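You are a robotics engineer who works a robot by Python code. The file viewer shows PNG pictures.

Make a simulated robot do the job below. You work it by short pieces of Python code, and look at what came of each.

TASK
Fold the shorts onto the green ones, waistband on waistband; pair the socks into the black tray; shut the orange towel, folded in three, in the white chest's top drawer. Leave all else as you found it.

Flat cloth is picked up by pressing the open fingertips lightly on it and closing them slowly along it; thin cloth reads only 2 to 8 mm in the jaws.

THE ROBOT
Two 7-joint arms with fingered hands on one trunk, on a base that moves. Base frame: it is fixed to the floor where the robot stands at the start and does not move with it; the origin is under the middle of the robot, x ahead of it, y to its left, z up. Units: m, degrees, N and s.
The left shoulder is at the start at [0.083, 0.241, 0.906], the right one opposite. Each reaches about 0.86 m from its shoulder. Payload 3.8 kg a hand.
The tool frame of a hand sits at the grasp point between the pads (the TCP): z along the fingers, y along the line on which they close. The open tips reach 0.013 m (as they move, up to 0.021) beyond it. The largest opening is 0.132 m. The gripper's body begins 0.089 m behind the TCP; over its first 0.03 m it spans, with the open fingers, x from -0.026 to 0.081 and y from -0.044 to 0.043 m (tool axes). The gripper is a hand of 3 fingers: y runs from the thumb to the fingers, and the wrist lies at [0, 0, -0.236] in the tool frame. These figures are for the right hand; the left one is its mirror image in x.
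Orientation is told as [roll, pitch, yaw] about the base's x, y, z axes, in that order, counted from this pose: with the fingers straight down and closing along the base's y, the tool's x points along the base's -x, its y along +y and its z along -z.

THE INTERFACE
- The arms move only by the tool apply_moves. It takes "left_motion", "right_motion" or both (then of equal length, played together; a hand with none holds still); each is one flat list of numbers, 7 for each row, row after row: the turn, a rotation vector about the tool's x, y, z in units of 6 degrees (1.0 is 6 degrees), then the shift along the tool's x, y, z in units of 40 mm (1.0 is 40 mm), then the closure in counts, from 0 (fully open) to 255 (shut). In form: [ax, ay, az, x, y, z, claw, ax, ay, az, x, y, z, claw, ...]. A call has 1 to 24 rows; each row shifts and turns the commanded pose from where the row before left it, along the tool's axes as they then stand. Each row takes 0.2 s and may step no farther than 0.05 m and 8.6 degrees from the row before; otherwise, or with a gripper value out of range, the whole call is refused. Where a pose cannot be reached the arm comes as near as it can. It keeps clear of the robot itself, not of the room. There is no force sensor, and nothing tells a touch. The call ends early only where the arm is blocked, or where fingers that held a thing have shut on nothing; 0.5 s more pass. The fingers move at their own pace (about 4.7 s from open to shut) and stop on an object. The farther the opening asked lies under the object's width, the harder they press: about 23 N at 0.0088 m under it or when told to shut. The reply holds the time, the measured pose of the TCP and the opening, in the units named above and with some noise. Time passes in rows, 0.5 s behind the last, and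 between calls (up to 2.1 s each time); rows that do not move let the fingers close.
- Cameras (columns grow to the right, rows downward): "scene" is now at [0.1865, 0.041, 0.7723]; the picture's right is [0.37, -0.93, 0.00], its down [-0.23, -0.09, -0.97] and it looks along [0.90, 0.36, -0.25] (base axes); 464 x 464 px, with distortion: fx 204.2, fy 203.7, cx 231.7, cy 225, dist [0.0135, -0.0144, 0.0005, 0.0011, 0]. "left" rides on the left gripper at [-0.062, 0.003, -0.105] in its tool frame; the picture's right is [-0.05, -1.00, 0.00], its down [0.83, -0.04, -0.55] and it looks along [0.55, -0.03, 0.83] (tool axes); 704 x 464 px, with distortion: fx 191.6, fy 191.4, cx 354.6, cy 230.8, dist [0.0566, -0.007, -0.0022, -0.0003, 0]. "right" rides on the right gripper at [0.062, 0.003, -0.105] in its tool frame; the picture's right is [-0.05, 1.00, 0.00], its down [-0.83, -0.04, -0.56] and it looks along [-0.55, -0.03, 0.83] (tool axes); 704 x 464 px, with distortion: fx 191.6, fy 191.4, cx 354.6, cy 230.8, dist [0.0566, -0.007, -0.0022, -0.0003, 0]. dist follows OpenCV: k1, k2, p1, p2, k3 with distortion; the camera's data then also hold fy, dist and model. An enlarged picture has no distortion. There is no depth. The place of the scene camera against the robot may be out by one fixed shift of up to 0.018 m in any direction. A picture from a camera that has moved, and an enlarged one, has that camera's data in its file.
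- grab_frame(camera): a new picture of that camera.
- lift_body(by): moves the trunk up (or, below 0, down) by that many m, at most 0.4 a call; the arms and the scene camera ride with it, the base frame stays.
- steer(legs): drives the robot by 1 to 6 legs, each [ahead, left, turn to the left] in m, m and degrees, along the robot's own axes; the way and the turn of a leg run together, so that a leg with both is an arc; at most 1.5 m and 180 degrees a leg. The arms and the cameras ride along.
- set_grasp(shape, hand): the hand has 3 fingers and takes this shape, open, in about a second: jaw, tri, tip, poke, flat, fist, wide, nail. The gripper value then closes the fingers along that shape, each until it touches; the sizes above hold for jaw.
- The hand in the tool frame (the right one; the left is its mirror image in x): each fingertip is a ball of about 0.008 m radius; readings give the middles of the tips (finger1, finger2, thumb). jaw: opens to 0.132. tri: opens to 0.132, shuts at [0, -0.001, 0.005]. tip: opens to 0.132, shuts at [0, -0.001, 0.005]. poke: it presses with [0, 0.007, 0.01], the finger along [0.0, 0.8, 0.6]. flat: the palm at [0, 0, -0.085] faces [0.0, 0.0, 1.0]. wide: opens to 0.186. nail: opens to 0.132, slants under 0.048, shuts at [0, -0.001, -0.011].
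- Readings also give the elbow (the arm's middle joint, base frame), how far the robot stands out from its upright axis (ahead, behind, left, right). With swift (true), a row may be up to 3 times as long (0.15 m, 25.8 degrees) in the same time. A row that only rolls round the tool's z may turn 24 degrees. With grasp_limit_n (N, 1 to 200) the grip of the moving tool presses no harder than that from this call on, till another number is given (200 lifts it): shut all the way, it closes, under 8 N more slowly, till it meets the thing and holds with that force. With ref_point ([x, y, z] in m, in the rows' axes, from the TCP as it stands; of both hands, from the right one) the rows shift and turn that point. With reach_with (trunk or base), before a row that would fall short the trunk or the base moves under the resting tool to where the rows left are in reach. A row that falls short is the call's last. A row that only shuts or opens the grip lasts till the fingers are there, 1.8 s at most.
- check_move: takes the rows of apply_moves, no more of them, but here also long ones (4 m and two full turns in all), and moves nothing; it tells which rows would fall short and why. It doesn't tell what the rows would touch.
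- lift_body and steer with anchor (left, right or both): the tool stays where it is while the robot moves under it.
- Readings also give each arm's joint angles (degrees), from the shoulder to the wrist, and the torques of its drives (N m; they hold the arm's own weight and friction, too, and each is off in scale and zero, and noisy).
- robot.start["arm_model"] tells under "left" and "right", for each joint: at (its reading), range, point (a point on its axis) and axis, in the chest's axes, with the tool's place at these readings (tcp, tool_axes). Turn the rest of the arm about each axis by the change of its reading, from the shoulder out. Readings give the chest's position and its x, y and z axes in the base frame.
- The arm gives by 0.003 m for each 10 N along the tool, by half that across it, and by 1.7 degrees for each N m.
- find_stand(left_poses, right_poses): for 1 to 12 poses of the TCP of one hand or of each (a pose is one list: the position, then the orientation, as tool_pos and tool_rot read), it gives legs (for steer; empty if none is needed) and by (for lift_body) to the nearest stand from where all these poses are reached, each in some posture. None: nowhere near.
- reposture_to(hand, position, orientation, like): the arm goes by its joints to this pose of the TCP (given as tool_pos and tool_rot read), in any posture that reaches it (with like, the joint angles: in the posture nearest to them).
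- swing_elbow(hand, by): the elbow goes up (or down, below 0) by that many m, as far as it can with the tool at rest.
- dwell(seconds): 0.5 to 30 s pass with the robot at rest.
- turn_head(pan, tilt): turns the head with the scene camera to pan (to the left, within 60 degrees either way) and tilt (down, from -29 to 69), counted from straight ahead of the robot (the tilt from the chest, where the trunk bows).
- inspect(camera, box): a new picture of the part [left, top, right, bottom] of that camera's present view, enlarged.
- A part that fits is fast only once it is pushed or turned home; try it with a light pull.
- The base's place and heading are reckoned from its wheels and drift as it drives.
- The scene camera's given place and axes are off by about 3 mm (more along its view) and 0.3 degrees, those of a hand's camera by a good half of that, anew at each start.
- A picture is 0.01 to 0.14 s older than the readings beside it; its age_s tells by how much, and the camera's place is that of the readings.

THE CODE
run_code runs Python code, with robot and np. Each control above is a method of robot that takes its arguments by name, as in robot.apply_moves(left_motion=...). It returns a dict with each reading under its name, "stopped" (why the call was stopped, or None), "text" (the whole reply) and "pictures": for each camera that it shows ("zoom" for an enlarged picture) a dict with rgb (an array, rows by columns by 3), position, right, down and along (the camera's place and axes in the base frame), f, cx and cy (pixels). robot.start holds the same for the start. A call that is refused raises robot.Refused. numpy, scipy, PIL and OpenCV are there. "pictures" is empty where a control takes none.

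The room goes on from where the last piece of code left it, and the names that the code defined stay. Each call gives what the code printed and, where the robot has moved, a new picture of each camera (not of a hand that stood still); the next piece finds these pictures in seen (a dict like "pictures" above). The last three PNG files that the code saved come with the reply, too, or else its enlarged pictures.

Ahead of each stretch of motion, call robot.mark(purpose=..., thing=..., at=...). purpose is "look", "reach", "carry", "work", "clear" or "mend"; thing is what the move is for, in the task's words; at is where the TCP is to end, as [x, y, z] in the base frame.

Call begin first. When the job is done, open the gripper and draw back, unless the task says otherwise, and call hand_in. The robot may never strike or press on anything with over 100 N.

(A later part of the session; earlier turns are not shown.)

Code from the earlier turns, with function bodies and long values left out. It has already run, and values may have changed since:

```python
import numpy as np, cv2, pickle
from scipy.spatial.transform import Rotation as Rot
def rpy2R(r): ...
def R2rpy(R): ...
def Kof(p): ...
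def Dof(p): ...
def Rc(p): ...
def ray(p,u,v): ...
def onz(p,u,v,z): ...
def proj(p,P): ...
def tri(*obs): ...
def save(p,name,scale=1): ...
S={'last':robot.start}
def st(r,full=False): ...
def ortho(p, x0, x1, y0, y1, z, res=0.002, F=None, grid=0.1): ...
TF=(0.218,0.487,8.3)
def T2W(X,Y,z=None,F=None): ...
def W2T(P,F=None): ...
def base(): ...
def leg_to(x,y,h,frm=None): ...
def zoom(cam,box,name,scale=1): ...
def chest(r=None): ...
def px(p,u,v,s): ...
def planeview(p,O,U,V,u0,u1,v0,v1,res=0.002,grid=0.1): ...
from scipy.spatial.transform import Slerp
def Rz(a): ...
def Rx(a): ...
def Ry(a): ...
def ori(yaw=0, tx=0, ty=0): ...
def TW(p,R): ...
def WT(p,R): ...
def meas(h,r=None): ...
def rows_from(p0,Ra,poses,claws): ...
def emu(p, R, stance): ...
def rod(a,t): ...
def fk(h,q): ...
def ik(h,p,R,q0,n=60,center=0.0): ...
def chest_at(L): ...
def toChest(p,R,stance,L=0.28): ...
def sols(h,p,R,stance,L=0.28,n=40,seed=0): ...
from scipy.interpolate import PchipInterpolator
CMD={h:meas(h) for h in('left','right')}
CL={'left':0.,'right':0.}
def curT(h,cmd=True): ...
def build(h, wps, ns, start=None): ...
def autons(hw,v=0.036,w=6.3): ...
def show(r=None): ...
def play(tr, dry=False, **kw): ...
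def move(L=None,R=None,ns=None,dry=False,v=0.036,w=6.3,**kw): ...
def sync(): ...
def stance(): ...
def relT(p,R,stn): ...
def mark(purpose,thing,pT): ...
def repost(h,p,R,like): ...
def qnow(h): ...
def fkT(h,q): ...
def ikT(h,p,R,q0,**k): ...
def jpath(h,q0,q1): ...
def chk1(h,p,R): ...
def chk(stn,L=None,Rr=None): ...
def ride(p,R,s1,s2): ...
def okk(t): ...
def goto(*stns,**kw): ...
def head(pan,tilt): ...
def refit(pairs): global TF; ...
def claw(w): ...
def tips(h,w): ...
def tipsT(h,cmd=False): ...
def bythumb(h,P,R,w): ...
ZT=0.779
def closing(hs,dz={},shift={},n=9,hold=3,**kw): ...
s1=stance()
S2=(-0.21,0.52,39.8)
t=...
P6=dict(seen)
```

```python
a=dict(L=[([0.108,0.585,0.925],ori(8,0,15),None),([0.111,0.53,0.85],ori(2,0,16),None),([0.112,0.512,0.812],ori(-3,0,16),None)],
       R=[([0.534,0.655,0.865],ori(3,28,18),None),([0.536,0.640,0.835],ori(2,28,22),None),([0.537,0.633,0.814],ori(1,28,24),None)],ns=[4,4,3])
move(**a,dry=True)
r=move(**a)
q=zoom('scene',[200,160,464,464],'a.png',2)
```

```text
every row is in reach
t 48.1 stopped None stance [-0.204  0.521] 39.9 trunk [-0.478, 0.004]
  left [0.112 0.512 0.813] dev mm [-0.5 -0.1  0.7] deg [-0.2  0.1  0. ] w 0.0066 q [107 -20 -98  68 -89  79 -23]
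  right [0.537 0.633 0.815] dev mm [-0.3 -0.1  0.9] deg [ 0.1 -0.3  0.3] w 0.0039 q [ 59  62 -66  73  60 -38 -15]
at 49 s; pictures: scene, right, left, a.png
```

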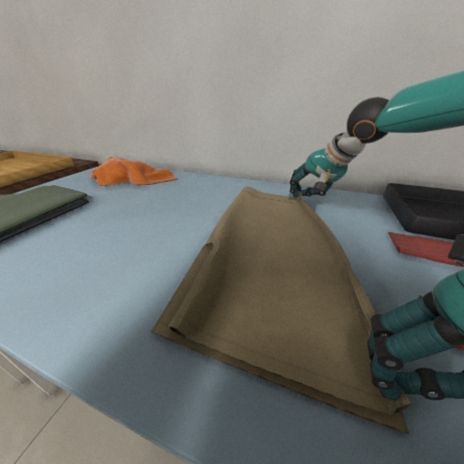

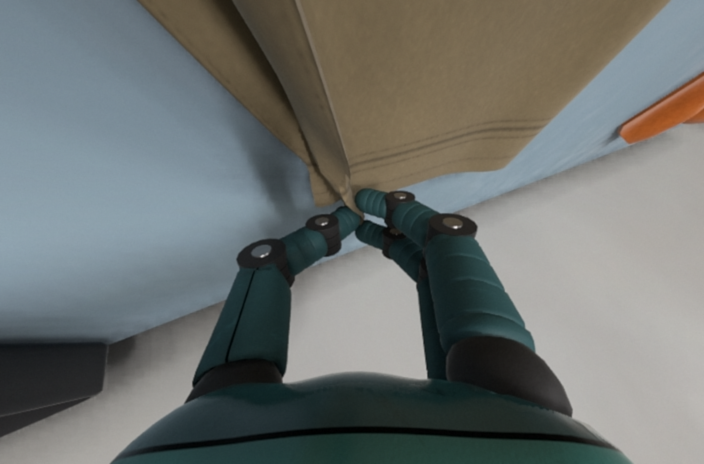

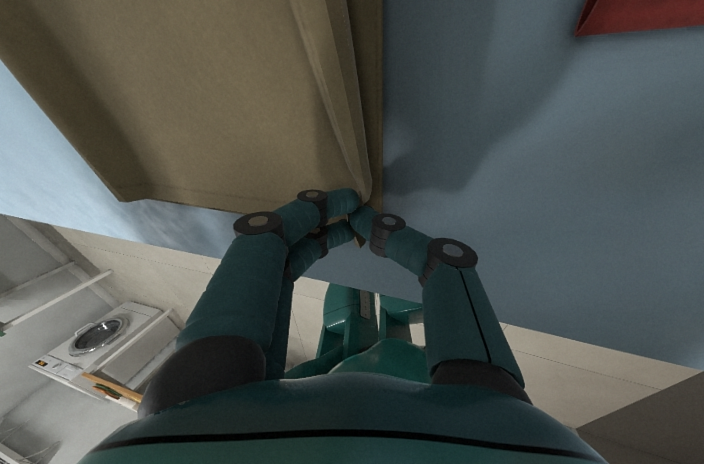

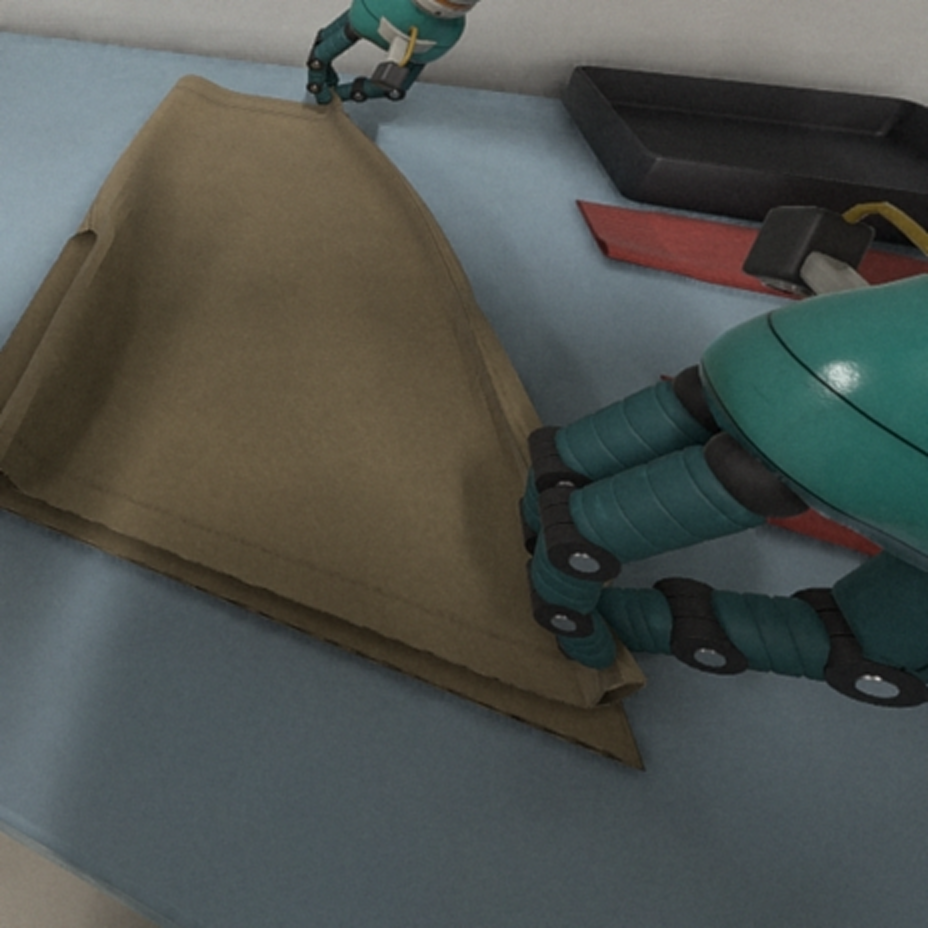

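```python
S3=(-0.21,0.68,8)
hl=([0.31,0.80,0.93],ori());hr=([0.31,0.54,0.93],ori())
print(chk(S3,[hl,([0.312,0.81,0.79],ori()),([0.312,0.81,1.08],ori())],[hr,([0.312,0.535,0.79],ori()),([0.312,0.535,1.08],ori())]))
pl,Rl=relT(*hl,S3);pr,Rr=relT(*hr,S3);print(pl,pr)
cl=claw(0.04)
p1,R1=curT('left');p2,R2=curT('right')
a=dict(L=[(p1+[0,-0.004,0.002],None,cl),(p1+[0,0.0,0.06],None,None),(pl,Rl,claw(0.06))],R=[(p2+[0,-0.006,0.003],None,cl),(p2+[-0.01,-0.015,0.06],None,None),(pr,Rr,claw(0.06))],ns=[7,3,11])
move(**a,dry=True)
mark('clear','the shorts',pl)
r=move(**a)
```

```text
every row is in reach
[0.174 0.898 0.93 ] [0.312 0.677 0.93 ]
every row is in reach
Traceback (most recent call last):
  File "code35", line 10, in <module>
    r=move(**a)
  File "code16", line 57, in move
    return play({h:build(h,x,ns) for h,x in hw.items()},dry,**kw)
  File "code16", line 47, in play
    r=robot.apply_moves(**a,**kw);S['last']=r
Refused: row 19 steps farther than a row can; nothing moved
at 49 s; pictures: scene
```

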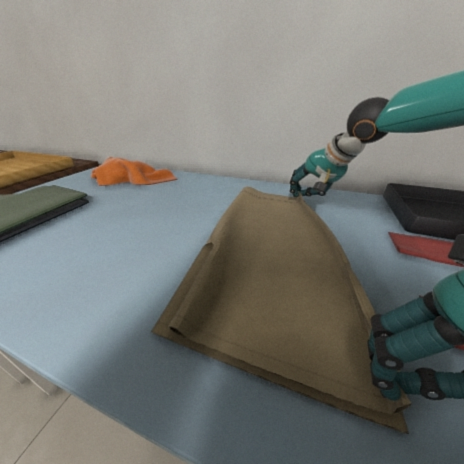

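```python
from scipy.interpolate import CubicHermiteSpline
def build(h,wps,ns,start=None):
    p0,Ra=start if start is not None else curT(h);P=[np.array(p0)];Rs=[Ra];C=[CL[h]]
    for p,R,c in wps:
        P.append(P[-1] if p is None else np.array(p,float));Rs.append(Rs[-1] if R is None else R);C.append(C[-1] if c is None else c)
    t=np.r_[0,np.cumsum(ns)];k=np.arange(1,t[-1]+1);P=np.array(P)
    D=PchipInterpolator(t,P).derivative()(t)
    D[0]=0.5*(P[1]-P[0])/ns[0];D[-1]=0.4*(P[-1]-P[-2])/ns[-1]
    ps=CubicHermiteSpline(t,P,D)(k);rs=Slerp(t,Rot.from_matrix(Rs))(k).as_matrix()
    return list(zip(ps,rs)),list(np.round(np.interp(k,t,C)))
def move(L=None,R=None,ns=None,dry=False,v=0.036,w=7,**kw):
    hw={h:x for h,x in(('left',L),('right',R)) if x}
    ns=list(ns or autons(hw,v,w));lim=3 if kw.get('swift') else 1
    for it in range(40):
        tr={h:build(h,x,ns) for h,x in hw.items()};bad=None
        for h,(ps,cs) in tr.items():
            a=np.array(rows_from(*curT(h),ps,cs)).reshape(-1,7)
            b=np.where((np.linalg.norm(a[:,3:6],axis=1)>1.2*lim)|(np.linalg.norm(a[:,:3],axis=1)>1.4*lim))[0]
            if len(b): bad=b[0]
        if bad is None: break
        ns[int(np.searchsorted(np.cumsum(ns),bad+1))]+=1
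    if dry: print('rows',ns)
    return play(tr,dry,**kw)
r=move(**a)
```

```text
t 54.2 stopped None stance [-0.204  0.521] 39.9 trunk [-0.478, 0.004]
  left [0.174 0.898 0.93 ] dev mm [ 0.1  0.1 -0.2] deg [-0.1  0.  -0.2] w 0.0588 q [ 99  32 -88  69 -80  79 -42]
  right [0.311 0.677 0.93 ] dev mm [-0.9 -0.1  0.4] deg [-0.1  0.   0. ] w 0.0598 q [ 82  58 -70  92  89 -87 -30]
at 54 s; pictures: scene, right, left
```

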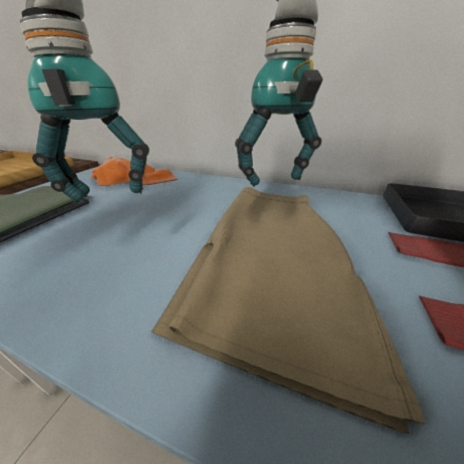

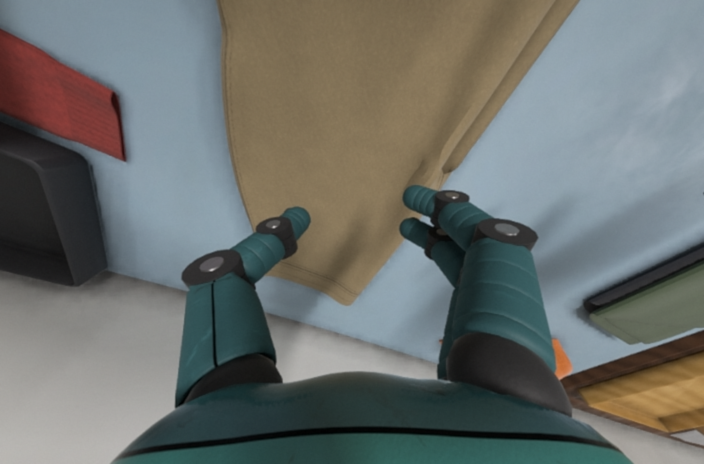

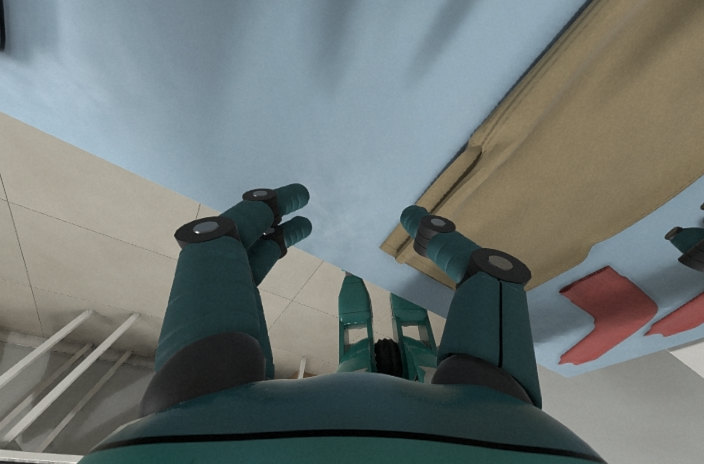

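```python
P7=dict(seen)
mark('reach','the shorts',[0.312,0.8,0.79])
r=goto(S3);sync()
head(0,32)
```

```text
t 56.5 stopped None stance [-0.211  0.676] 7.3 trunk [-0.478, 0.004]
  left [0.312 0.792 0.929] dev mm [ 1.2  1.9 -0.8] deg [ 0.   0.1 -0.4] w 0.0588 q [ 99  32 -88  70 -80  79 -42]
  right [0.307 0.532 0.93 ] dev mm [-0.2  1.7  0.2] deg [-0.1  0.1 -0.2] w 0.0598 q [ 82  58 -70  92  89 -87 -30]
at 58 s; pictures: scene, right, left
```

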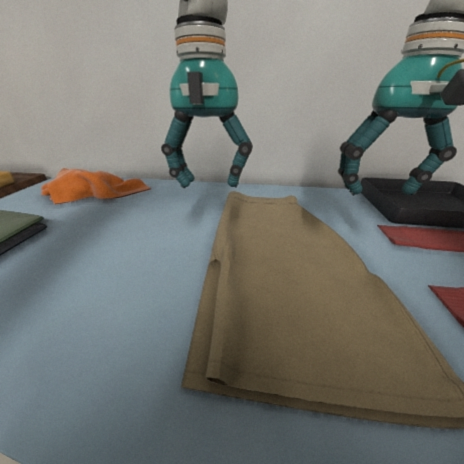

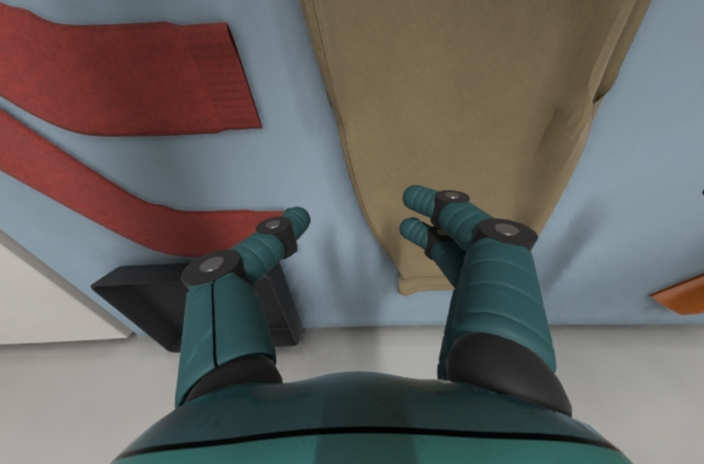

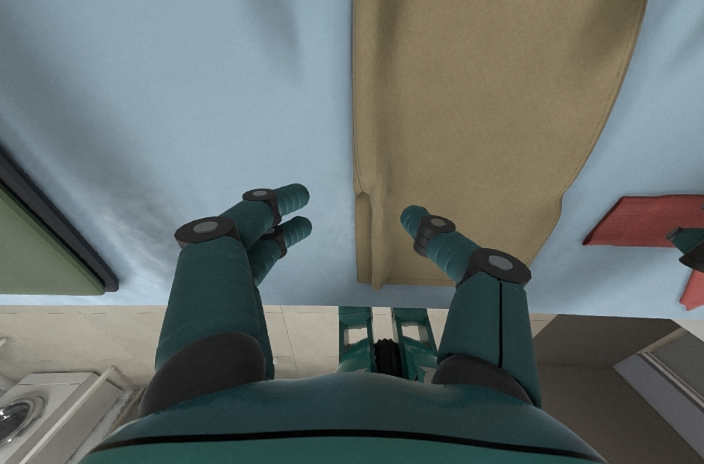

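```python
P8=dict(seen)
save(np.hstack([ortho(P8[c],-0.05,0.7,0.4,0.9,0.785,0.001,F=TF,grid=0.05) for c in('left','right','scene')]),'c.png')
q=zoom('scene',[120,160,400,440],'a.png',2)
```

```text
at 58 s; pictures: c.png, a.png
```

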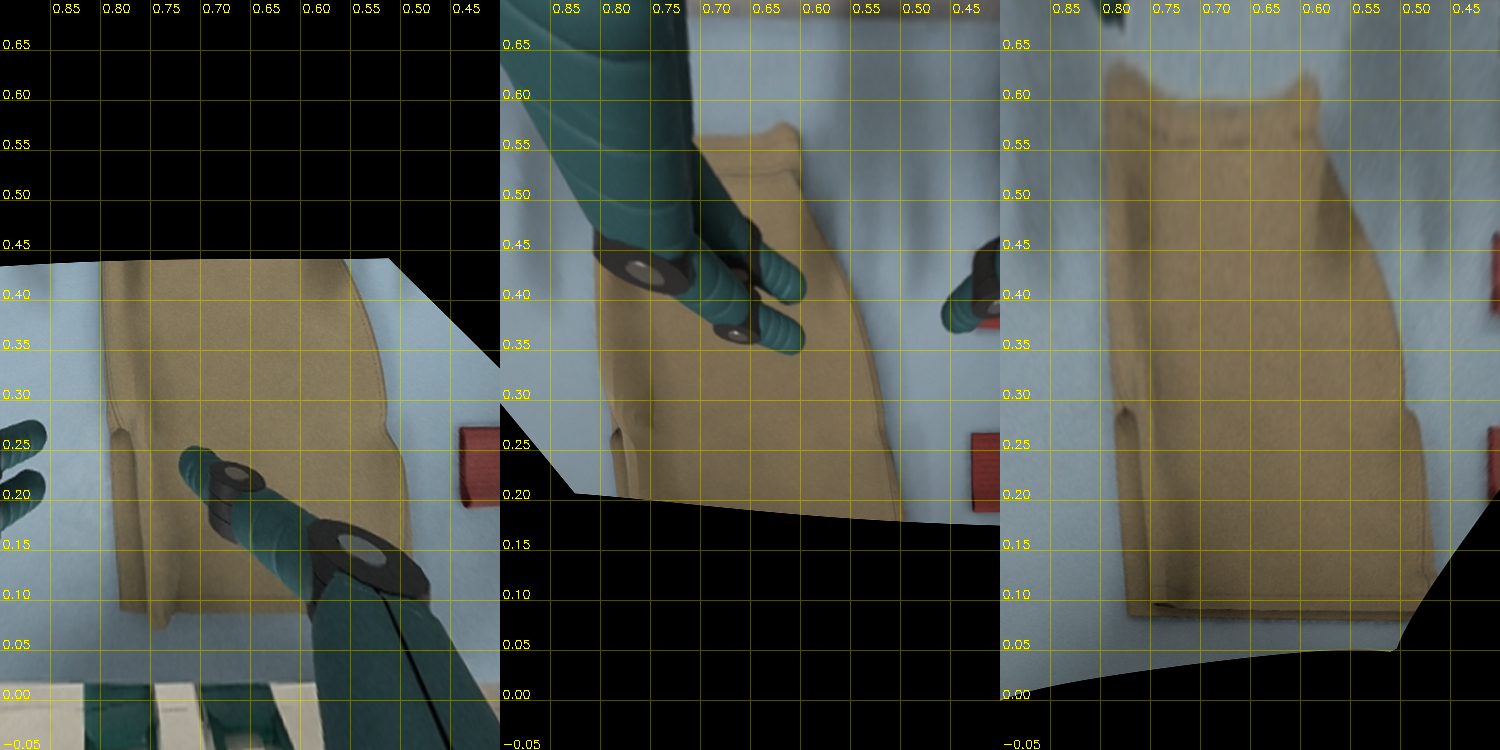

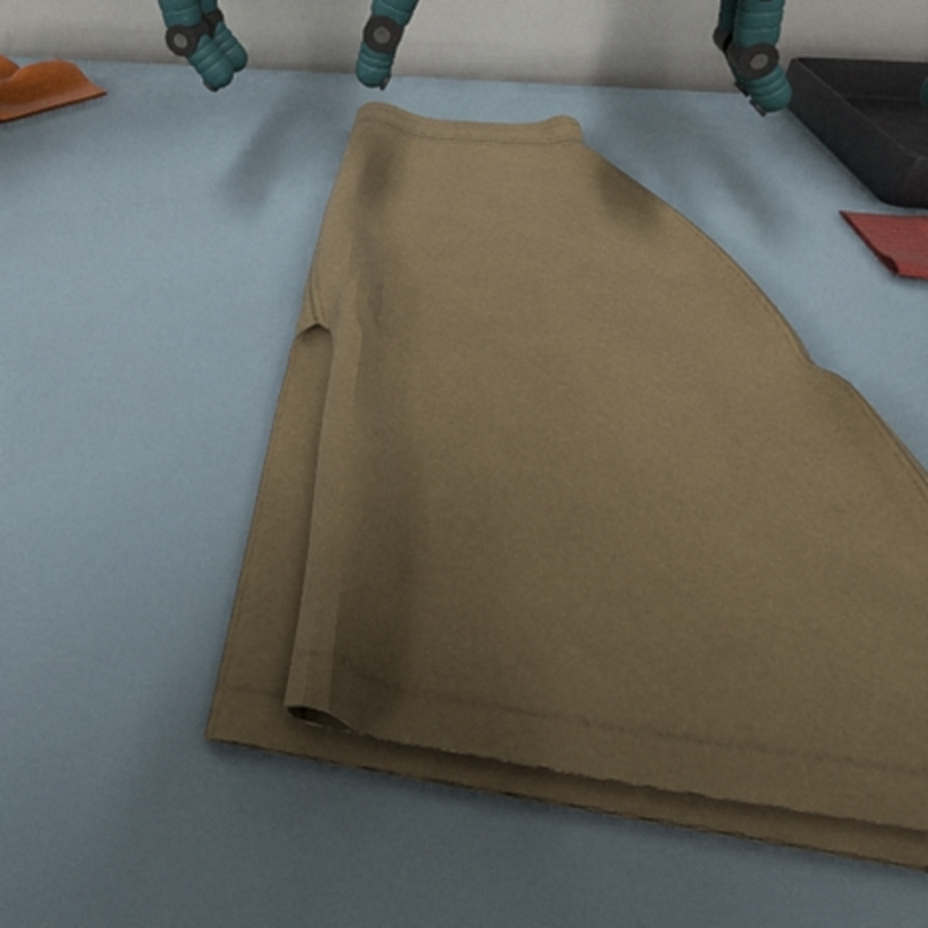

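```python
W0=0.05
RL=Rx(-1.5)@ori(2);RR=Rx(2.5)@ori(6)
def byfing(h,P,R,w): return np.array(P)-R@tips(h,w)[:2].mean(0)
pL=byfing('left',[0.322,0.807,ZT+0.008-0.0025],RL,W0);pR=bythumb('right',[0.322,0.505,ZT+0.008-0.003],RR,W0)
print(pL+tips('left',W0)@RL.T,pR+tips('right',W0)@RR.T)
a=dict(L=[(pL+[0,0,0.025],RL,claw(W0)),(pL,RL,None)],R=[(pR+[0,0,0.025],RR,claw(W0)),(pR,RR,None)],ns=[5,4])
r=move(**a)
for h in CMD: print(h,tipsT(h).round(4),r[h+'_joint torques'])
q1=zoom('left',[270,150,450,270],'a.png',1.2)
q2=zoom('right',[270,150,450,270],'b.png',1.2)
```

```text
[[0.334 0.807 0.784]
 [0.31  0.807 0.785]
 [0.324 0.741 0.787]] [[0.303 0.569 0.786]
 [0.327 0.572 0.786]
 [0.322 0.505 0.784]]
t 59.9 stopped None stance [-0.211  0.676] 7.2 trunk [-0.478, 0.004]
  left [0.323 0.775 0.794] dev mm [0.2 0.1 3.4] deg [-0.1  0.   0. ] w 0.05 q [ 88  20 -91  53 -85  68 -45]
  right [0.319 0.539 0.793] dev mm [0.1 0.6 2.7] deg [ 0.3 -0.2 -0.2] w 0.0495 q [ 71  49 -74  81  81 -72 -42]
left [[0.334 0.808 0.788]
 [0.311 0.807 0.788]
 [0.324 0.741 0.791]] [15.12, 3.58, 3.6, -0.41, -0.03, -0.1, 0.05]
right [[0.303 0.57  0.79 ]
 [0.327 0.573 0.79 ]
 [0.322 0.505 0.787]] [15.9, 6.08, 3.2, 0.31, 0.01, 0.07, -0.02]
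at 60 s; pictures: scene, right, left, a.png, b.png
```

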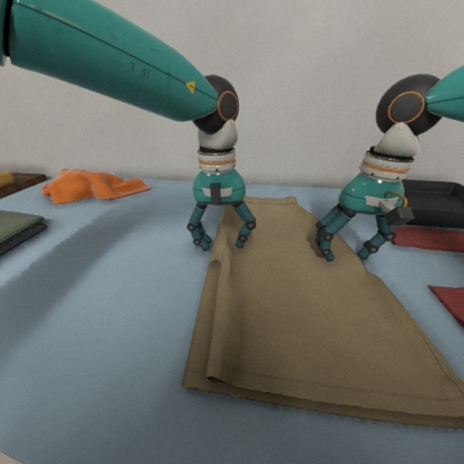

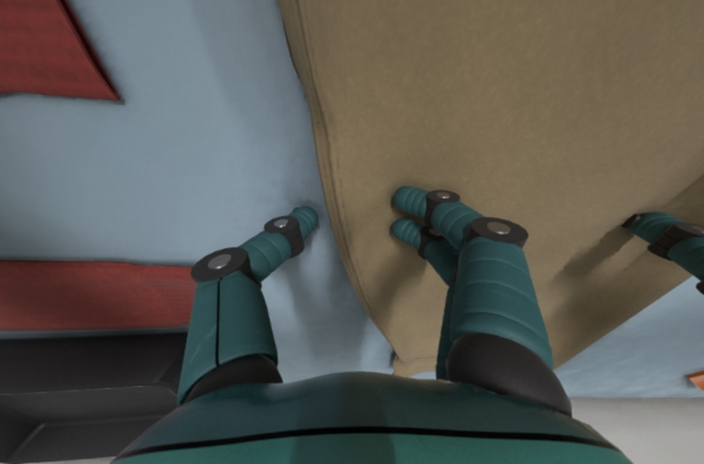

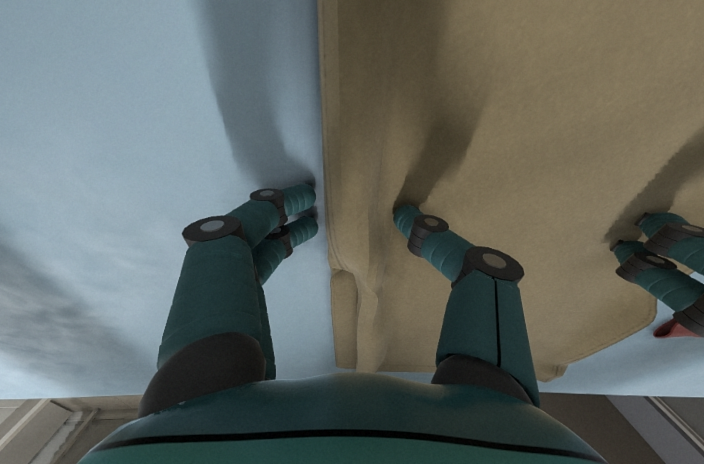

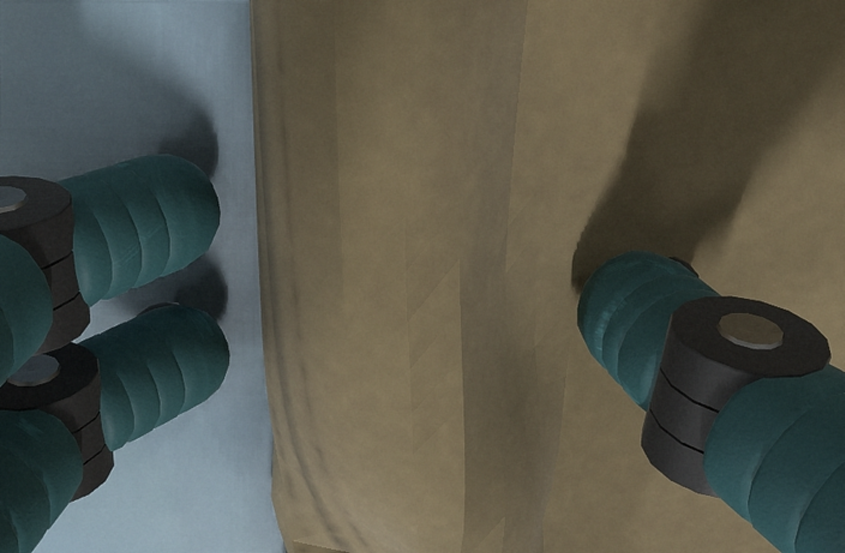

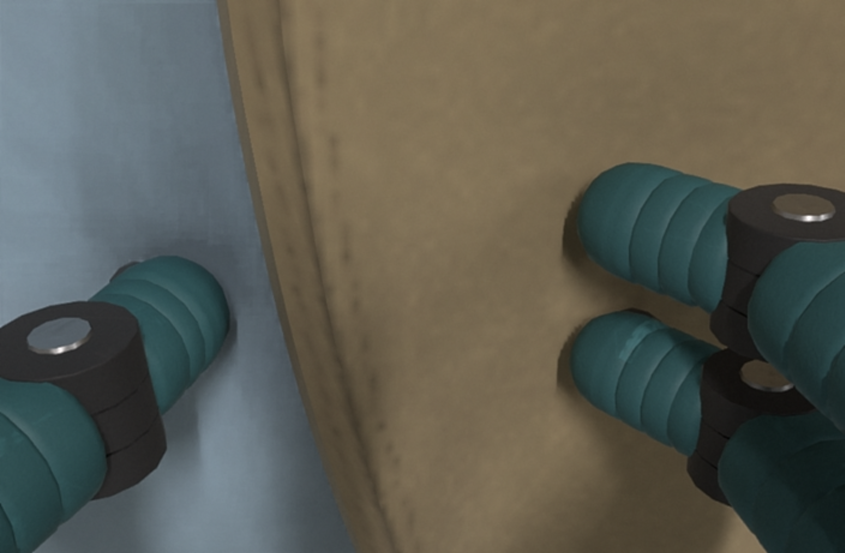

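```python
mark('work','the shorts',pL)
r=closing(['left','right'],shift={'left':[0,-0.018,0],'right':[-0.002,0.018,0]},n=10)
for h in CMD: print(h,tipsT(h).round(4))
q3=zoom('scene',[190,180,400,300],'c.png',2)
q1=zoom('left',[270,150,450,270],'a.png',1.2)
q2=zoom('right',[270,150,450,270],'b.png',1.2)
```

```text
t 63.1 stopped None stance [-0.211  0.676] 7.2 trunk [-0.478, 0.004]
  left [0.323 0.758 0.792] dev mm [-0.3  1.1  2.2] deg [0.1 0.1 0.1] w 0.01 q [ 88  18 -91  51 -85  69 -44]
  right [0.317 0.556 0.792] dev mm [ 0.5 -0.5  2. ] deg [ 0.  -0.2 -0.2] w 0.0065 q [ 72  47 -74  81  80 -73 -40]
left [[0.335 0.768 0.789]
 [0.311 0.767 0.789]
 [0.323 0.751 0.791]]
right [[0.304 0.56  0.79 ]
 [0.329 0.564 0.789]
 [0.317 0.551 0.791]]
at 63 s; pictures: scene, right, left, c.png, a.png, b.png
```

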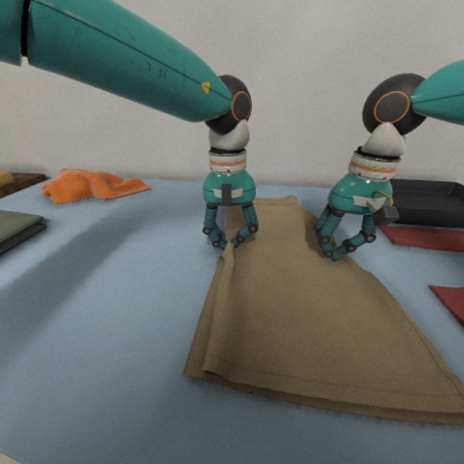

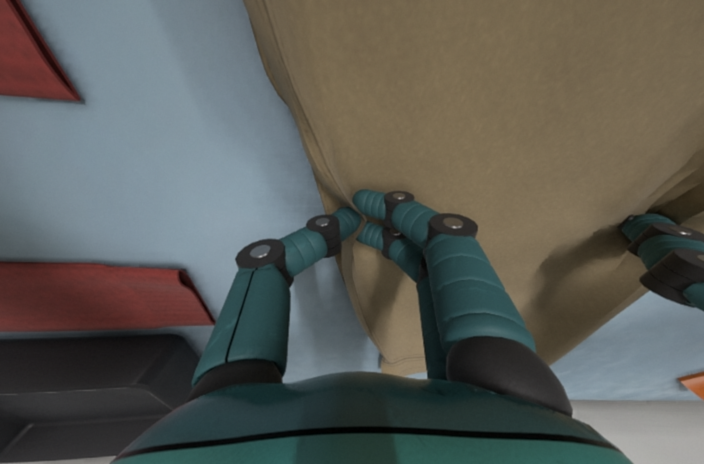

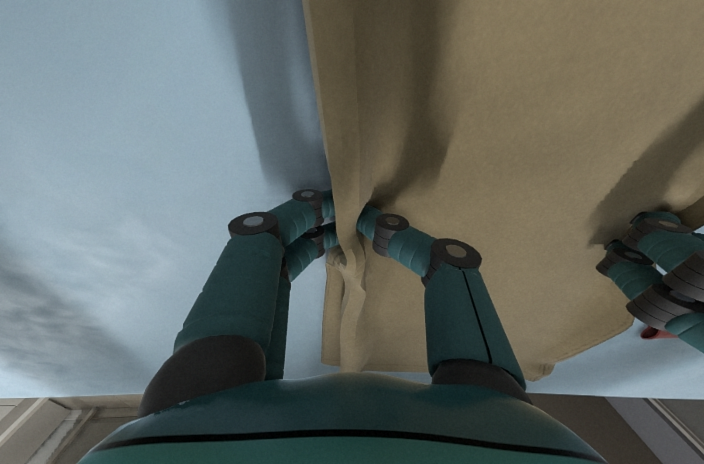

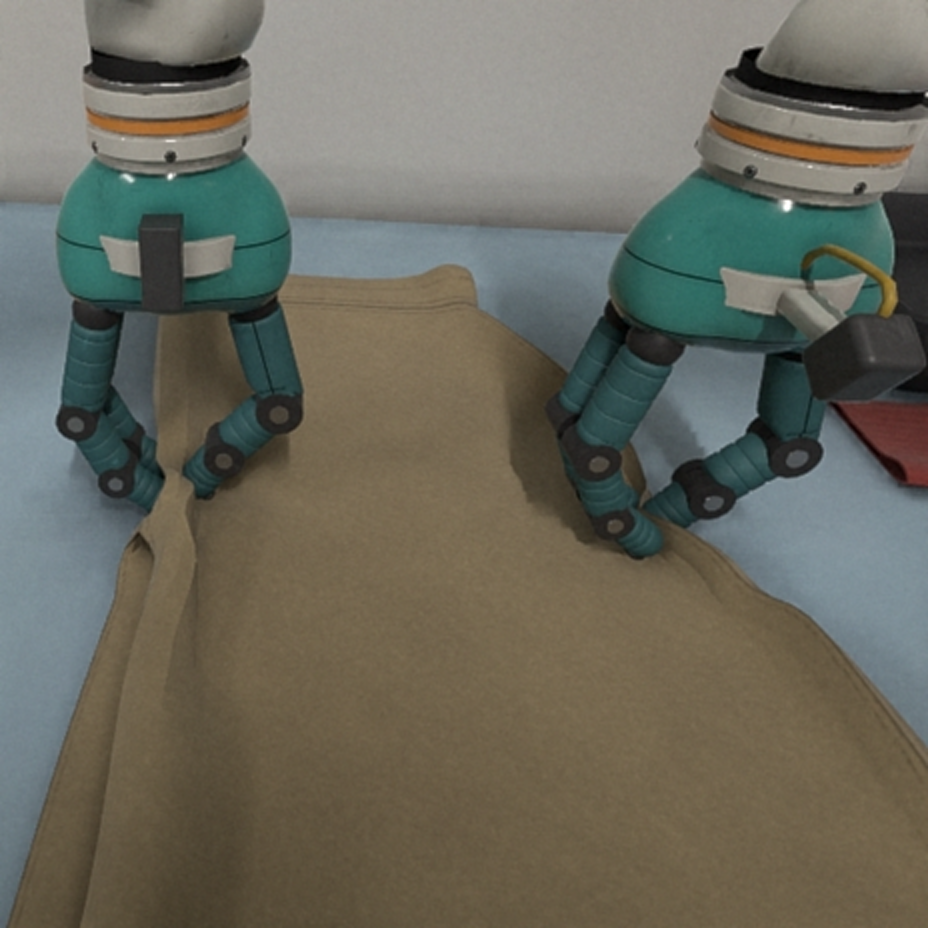

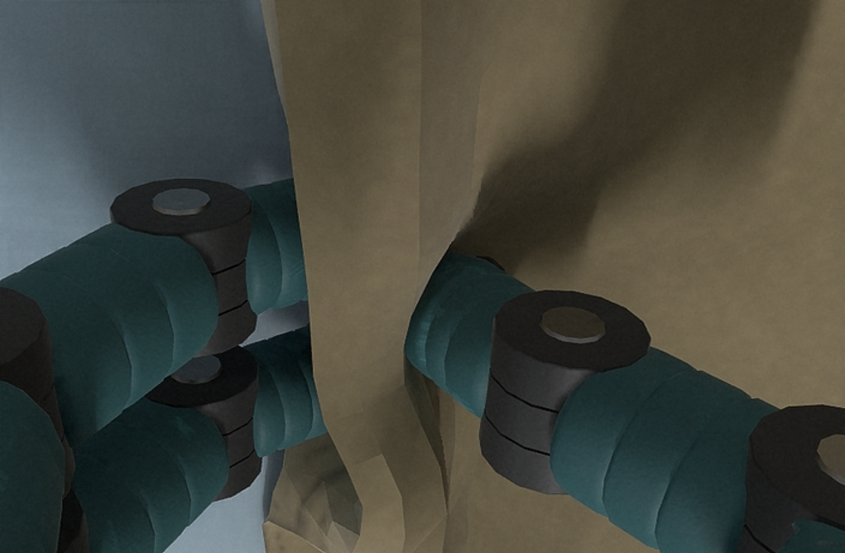

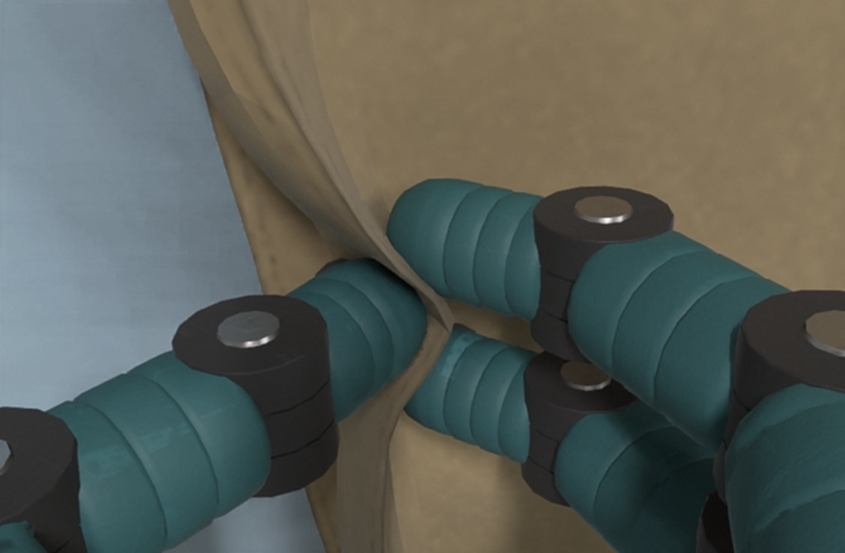

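```python
P9=dict(seen)
save(np.hstack([ortho(P8['right'],0.2,0.5,0.42,0.67,0.781,0.0005,F=TF,grid=0.02),ortho(P9['right'],0.2,0.5,0.42,0.67,0.781,0.0005,F=TF,grid=0.02)]),'c.png')
print(S['last']['right_fingertips'],S['last']['left_fingertips'])
q3=zoom('scene',[300,220,380,300],'a.png',2)
```

```text
[[0.0127, 0.0052, 0.0025], [-0.0125, 0.006, 0.0029], [0.0002, -0.0049, 0.0012]] [[-0.012, 0.0092, 0.0029], [0.0116, 0.0094, 0.0028], [0.0003, -0.0073, 0.0014]]
at 63 s; pictures: c.png, a.png
```

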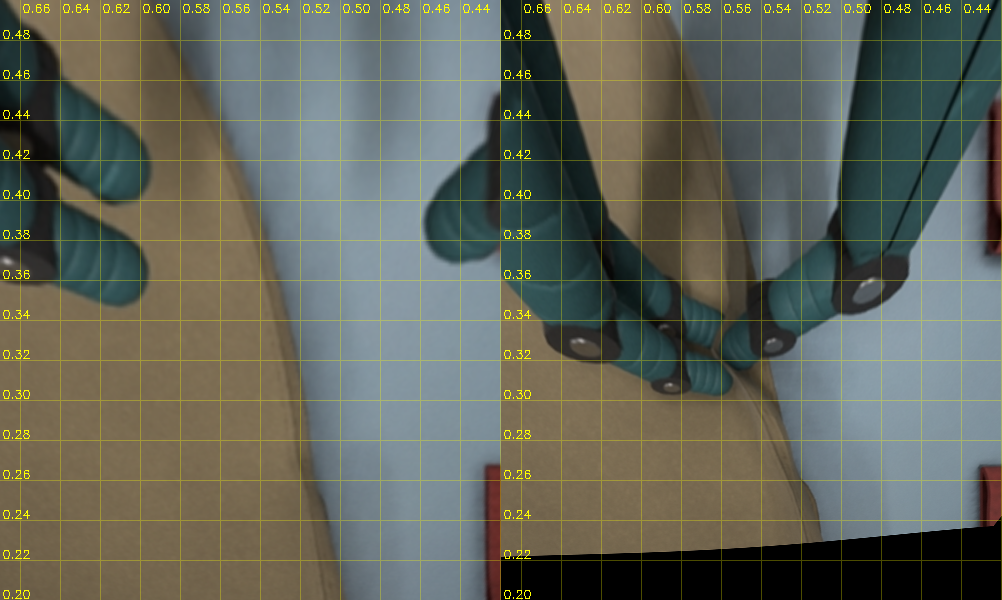

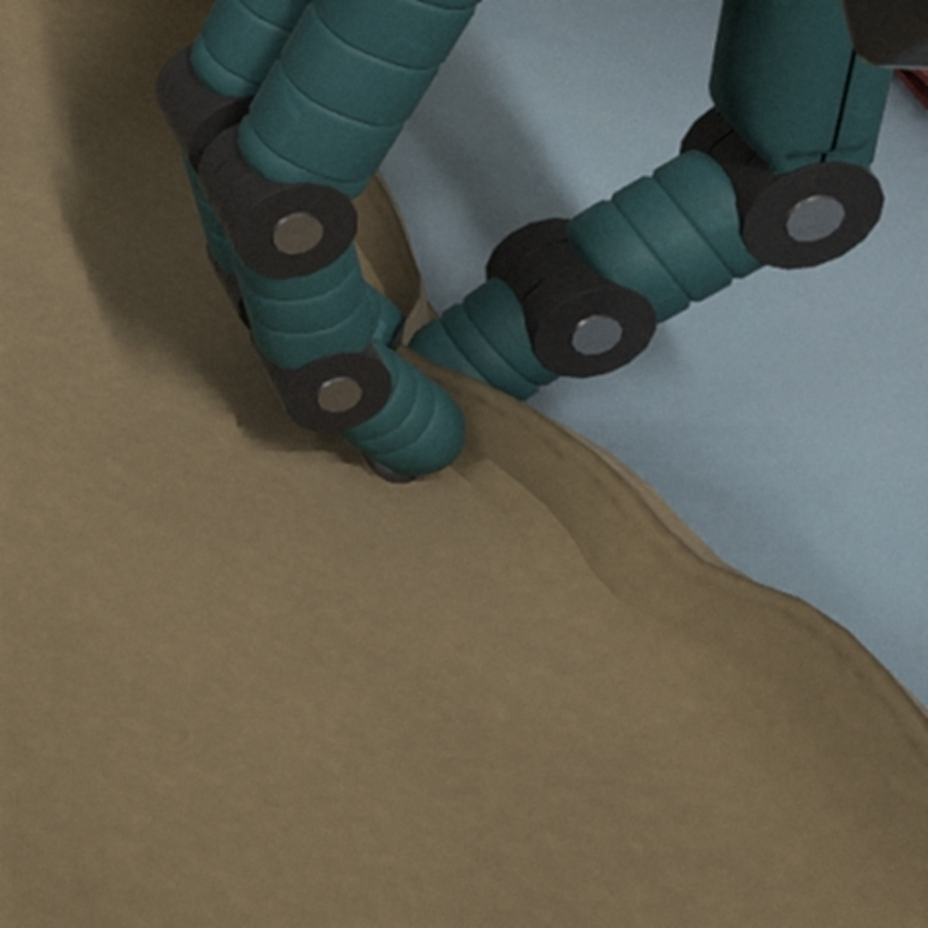

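```python
def tips(h,w):
    s=1 if h=='right' else -1;y=w/2+0.008
    return np.array([[0.012*s,y-0.0005,0.005],[-0.012*s,y-0.0005,0.005],[0,-y-0.001,0.004]])
def edgepose(h,inner,Pin,Rb,w,dh,maxroll=11):
    # inner: 'fingers' or 'thumb' stands at Pin (ball centre); the outer tip is dh lower
    t=tips(h,w);f=t[:2].mean(0);th=t[2];i,o=(f,th) if inner=='fingers' else (th,f)
    def Rr(a): return Rb@Rx(a)
    g=lambda a:(Rr(a)@(i-o))[2]-dh
    aa=np.linspace(-maxroll,maxroll,221);a=aa[np.argmin([abs(g(x)) for x in aa])]
    return np.array(Pin)-Rr(a)@i,Rr(a)
Pin=np.array([0.317,0.583,0.790-0.005]);Rb=ori(8);W0=0.05
pG,RG=edgepose('right','fingers',Pin,Rb,W0,0.0045);print(pG,pG+tips('right',W0)@RG.T)
p2,R2=curT('right')
mark('mend','the shorts',pG)
a=dict(R=[(p2+[0.001,-0.012,0.006],None,None),(p2+[0.001,-0.016,0.010],None,claw(0.022)),(pG+[0,0,0.018],RG,claw(W0)),(None,None,None),(pG,RG,None)],ns=[2,4,5,1,4])
r=move(**a)
print(tipsT('right').round(4),r['right_fingertips'],r['right_joint torques'])
q2=zoom('right',[270,150,450,270],'b.png',1.2)
q3=zoom('scene',[300,210,400,310],'a.png',2)
```

```text
[0.322 0.551 0.787] [[0.305 0.581 0.785]
 [0.329 0.585 0.785]
 [0.326 0.517 0.781]]
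t 66.8 stopped None stance [-0.211  0.676] 7.2 trunk [-0.478, 0.004]
  left [0.323 0.757 0.792] dev mm [-0.5  0.3  2.2] deg [-0.   0.   0.1] w 0.0099 q [ 88  18 -91  51 -85  69 -45]
  right [0.322 0.55  0.793] dev mm [ 0.3 -0.4  5.6] deg [-0.3 -0.1 -0.1] w 0.0505 q [ 71  48 -73  79  82 -72 -46]
[[0.306 0.582 0.79 ]
 [0.329 0.585 0.79 ]
 [0.326 0.517 0.786]] [[0.0114, 0.0339, 0.0051], [-0.0123, 0.0335, 0.0055], [0.0008, -0.0335, 0.004]] [13.95, 4.23, 2.26, 0.2, -0.05, 0.47, -0.03]
at 67 s; pictures: scene, right, b.png, a.png
```

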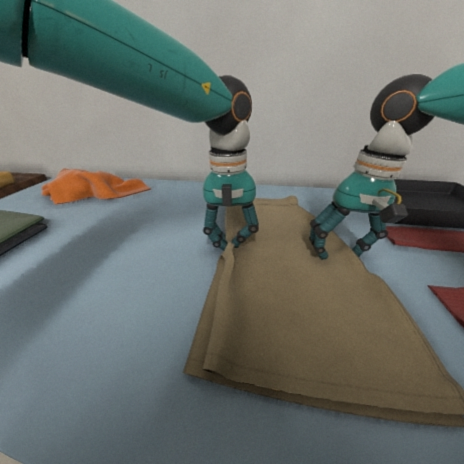

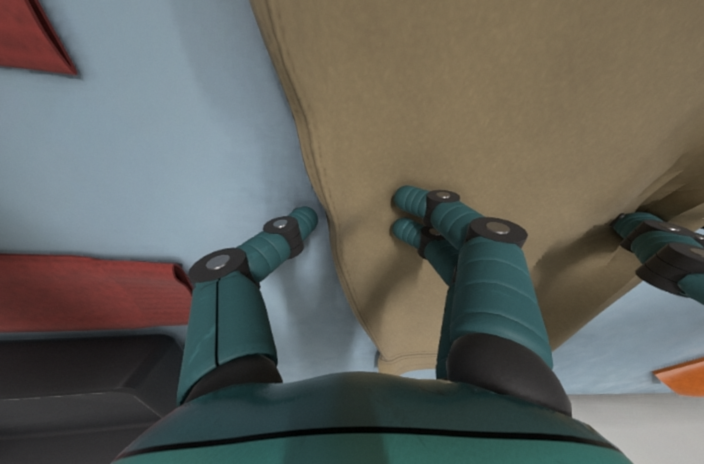

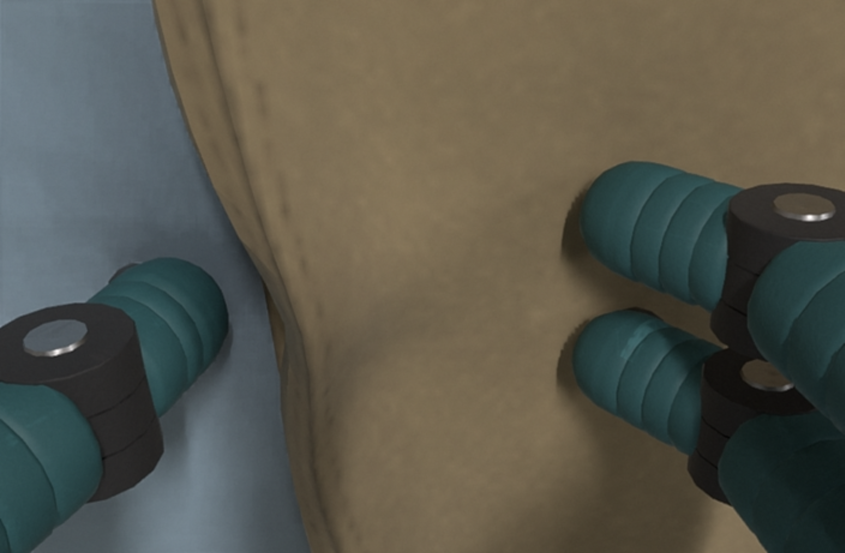

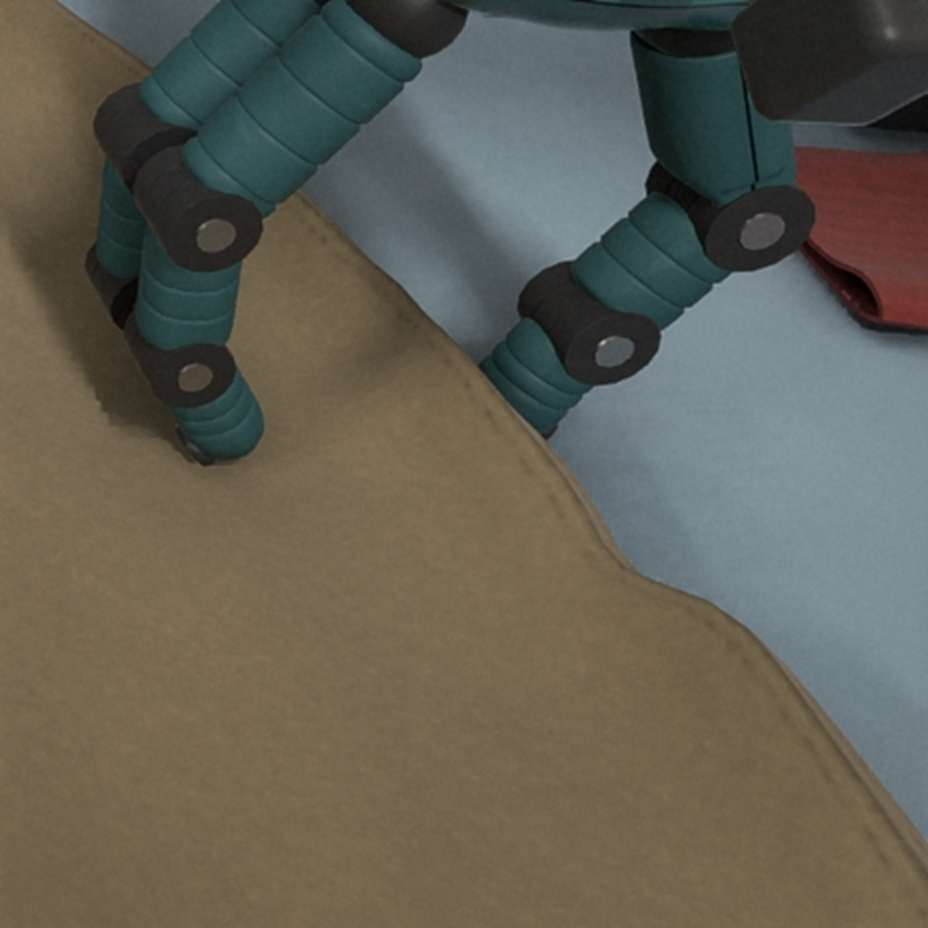

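```python
def sweep(h,inner,Pin,Rb,w0,w1,dh,hold=0,step=0.0052):
    n=int(np.ceil((w0-w1)/step));ws=np.linspace(w0,w1,n+1)[1:]
    ps=[edgepose(h,inner,Pin,Rb,max(w,0.004),dh) for w in ws];cs=[claw(w) if w>=0.012 else 255. for w in ws]
    return ps+[ps[-1]]*hold,cs+[cs[-1]]*hold
r=play({'right':sweep('right','fingers',Pin,Rb,W0,0.022,0.0038)})
print(tipsT('right').round(4),r['right_fingertips'],r['right_joint torques'])
q2=zoom('right',[270,150,450,270],'b.png',1.2)
q3=zoom('scene',[290,210,390,310],'a.png',2)
```

```text
t 68.5 stopped None stance [-0.211  0.676] 7.2 trunk [-0.478, 0.004]
  left [0.322 0.756 0.793] dev mm [-0.7 -1.4  2.5] deg [-0.1  0.1  0. ] w 0.0092 q [ 88  18 -91  51 -85  69 -45]
  right [0.32  0.566 0.791] dev mm [0.7 1.5 3.8] deg [ 0.3 -0.3 -0.2] w 0.019 q [ 70  47 -72  79  83 -71 -46]
[[0.306 0.577 0.79 ]
 [0.33  0.582 0.79 ]
 [0.322 0.553 0.788]] [[0.0128, 0.0132, 0.0035], [-0.0115, 0.0147, 0.0038], [0.0005, -0.0132, 0.0021]] [14.61, 6.59, 2.61, 0.65, -0.07, -0.25, 0.0]
at 68 s; pictures: scene, right, b.png, a.png
```

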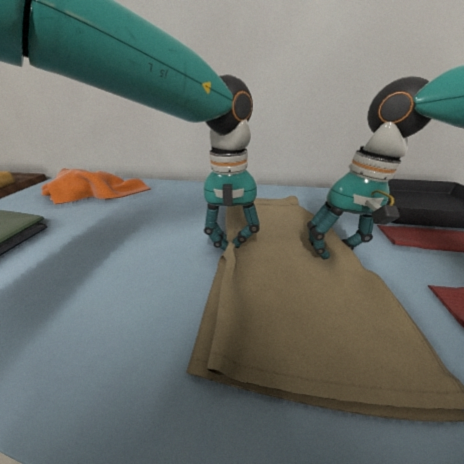

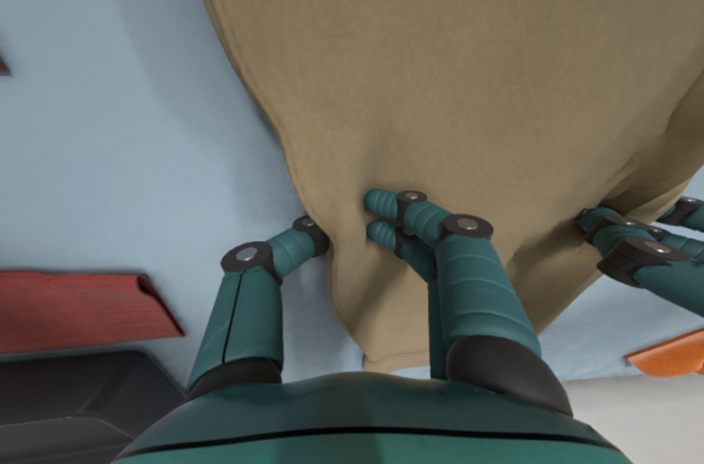

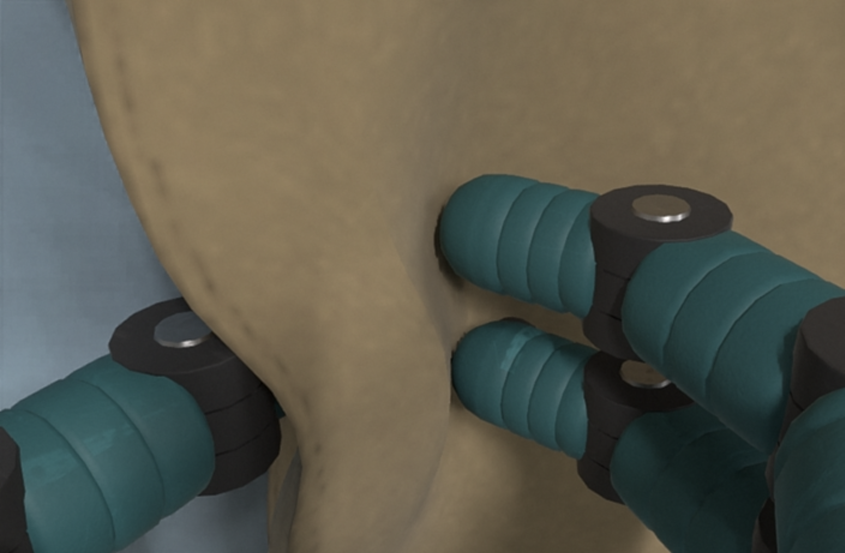

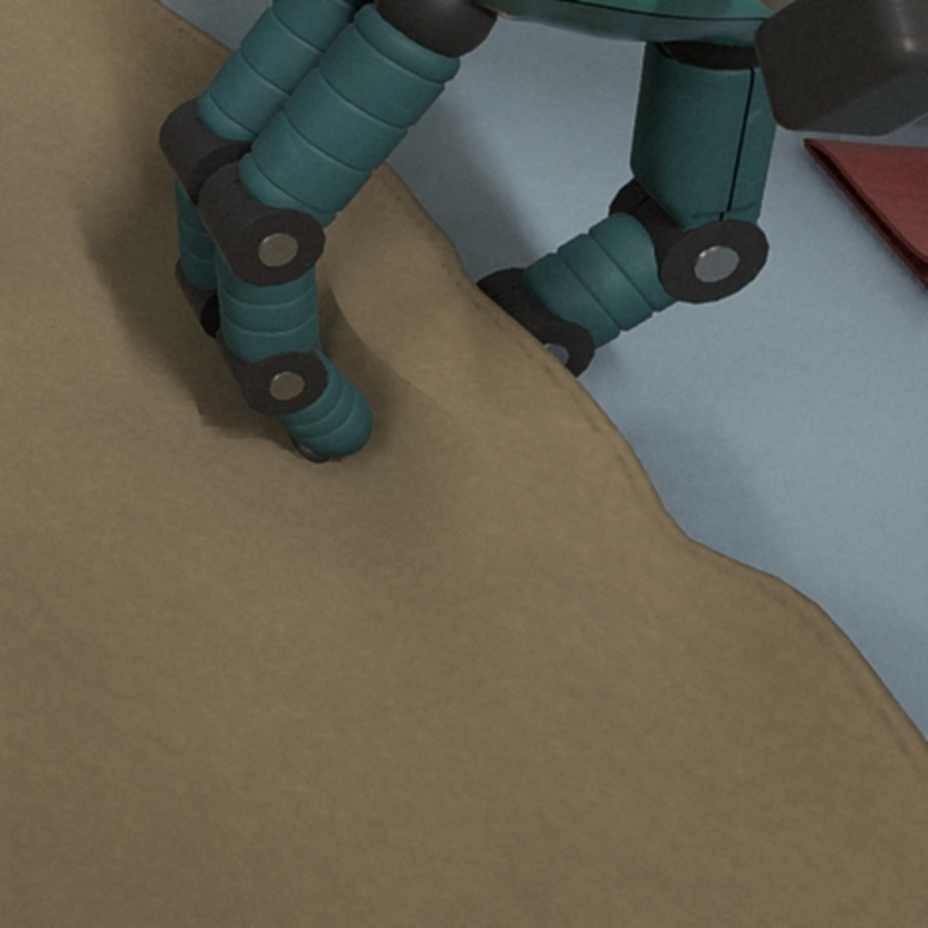

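```python
P10=dict(seen)
q2=zoom('right',[290,200,380,320],'b.png',1.8)
save(np.hstack([ortho(P9['right'],0.2,0.5,0.42,0.67,0.781,0.0005,F=TF,grid=0.02),ortho(P10['right'],0.2,0.5,0.42,0.67,0.781,0.0005,F=TF,grid=0.02)]),'c.png')
```

```text
at 68 s; pictures: b.png, c.png
```

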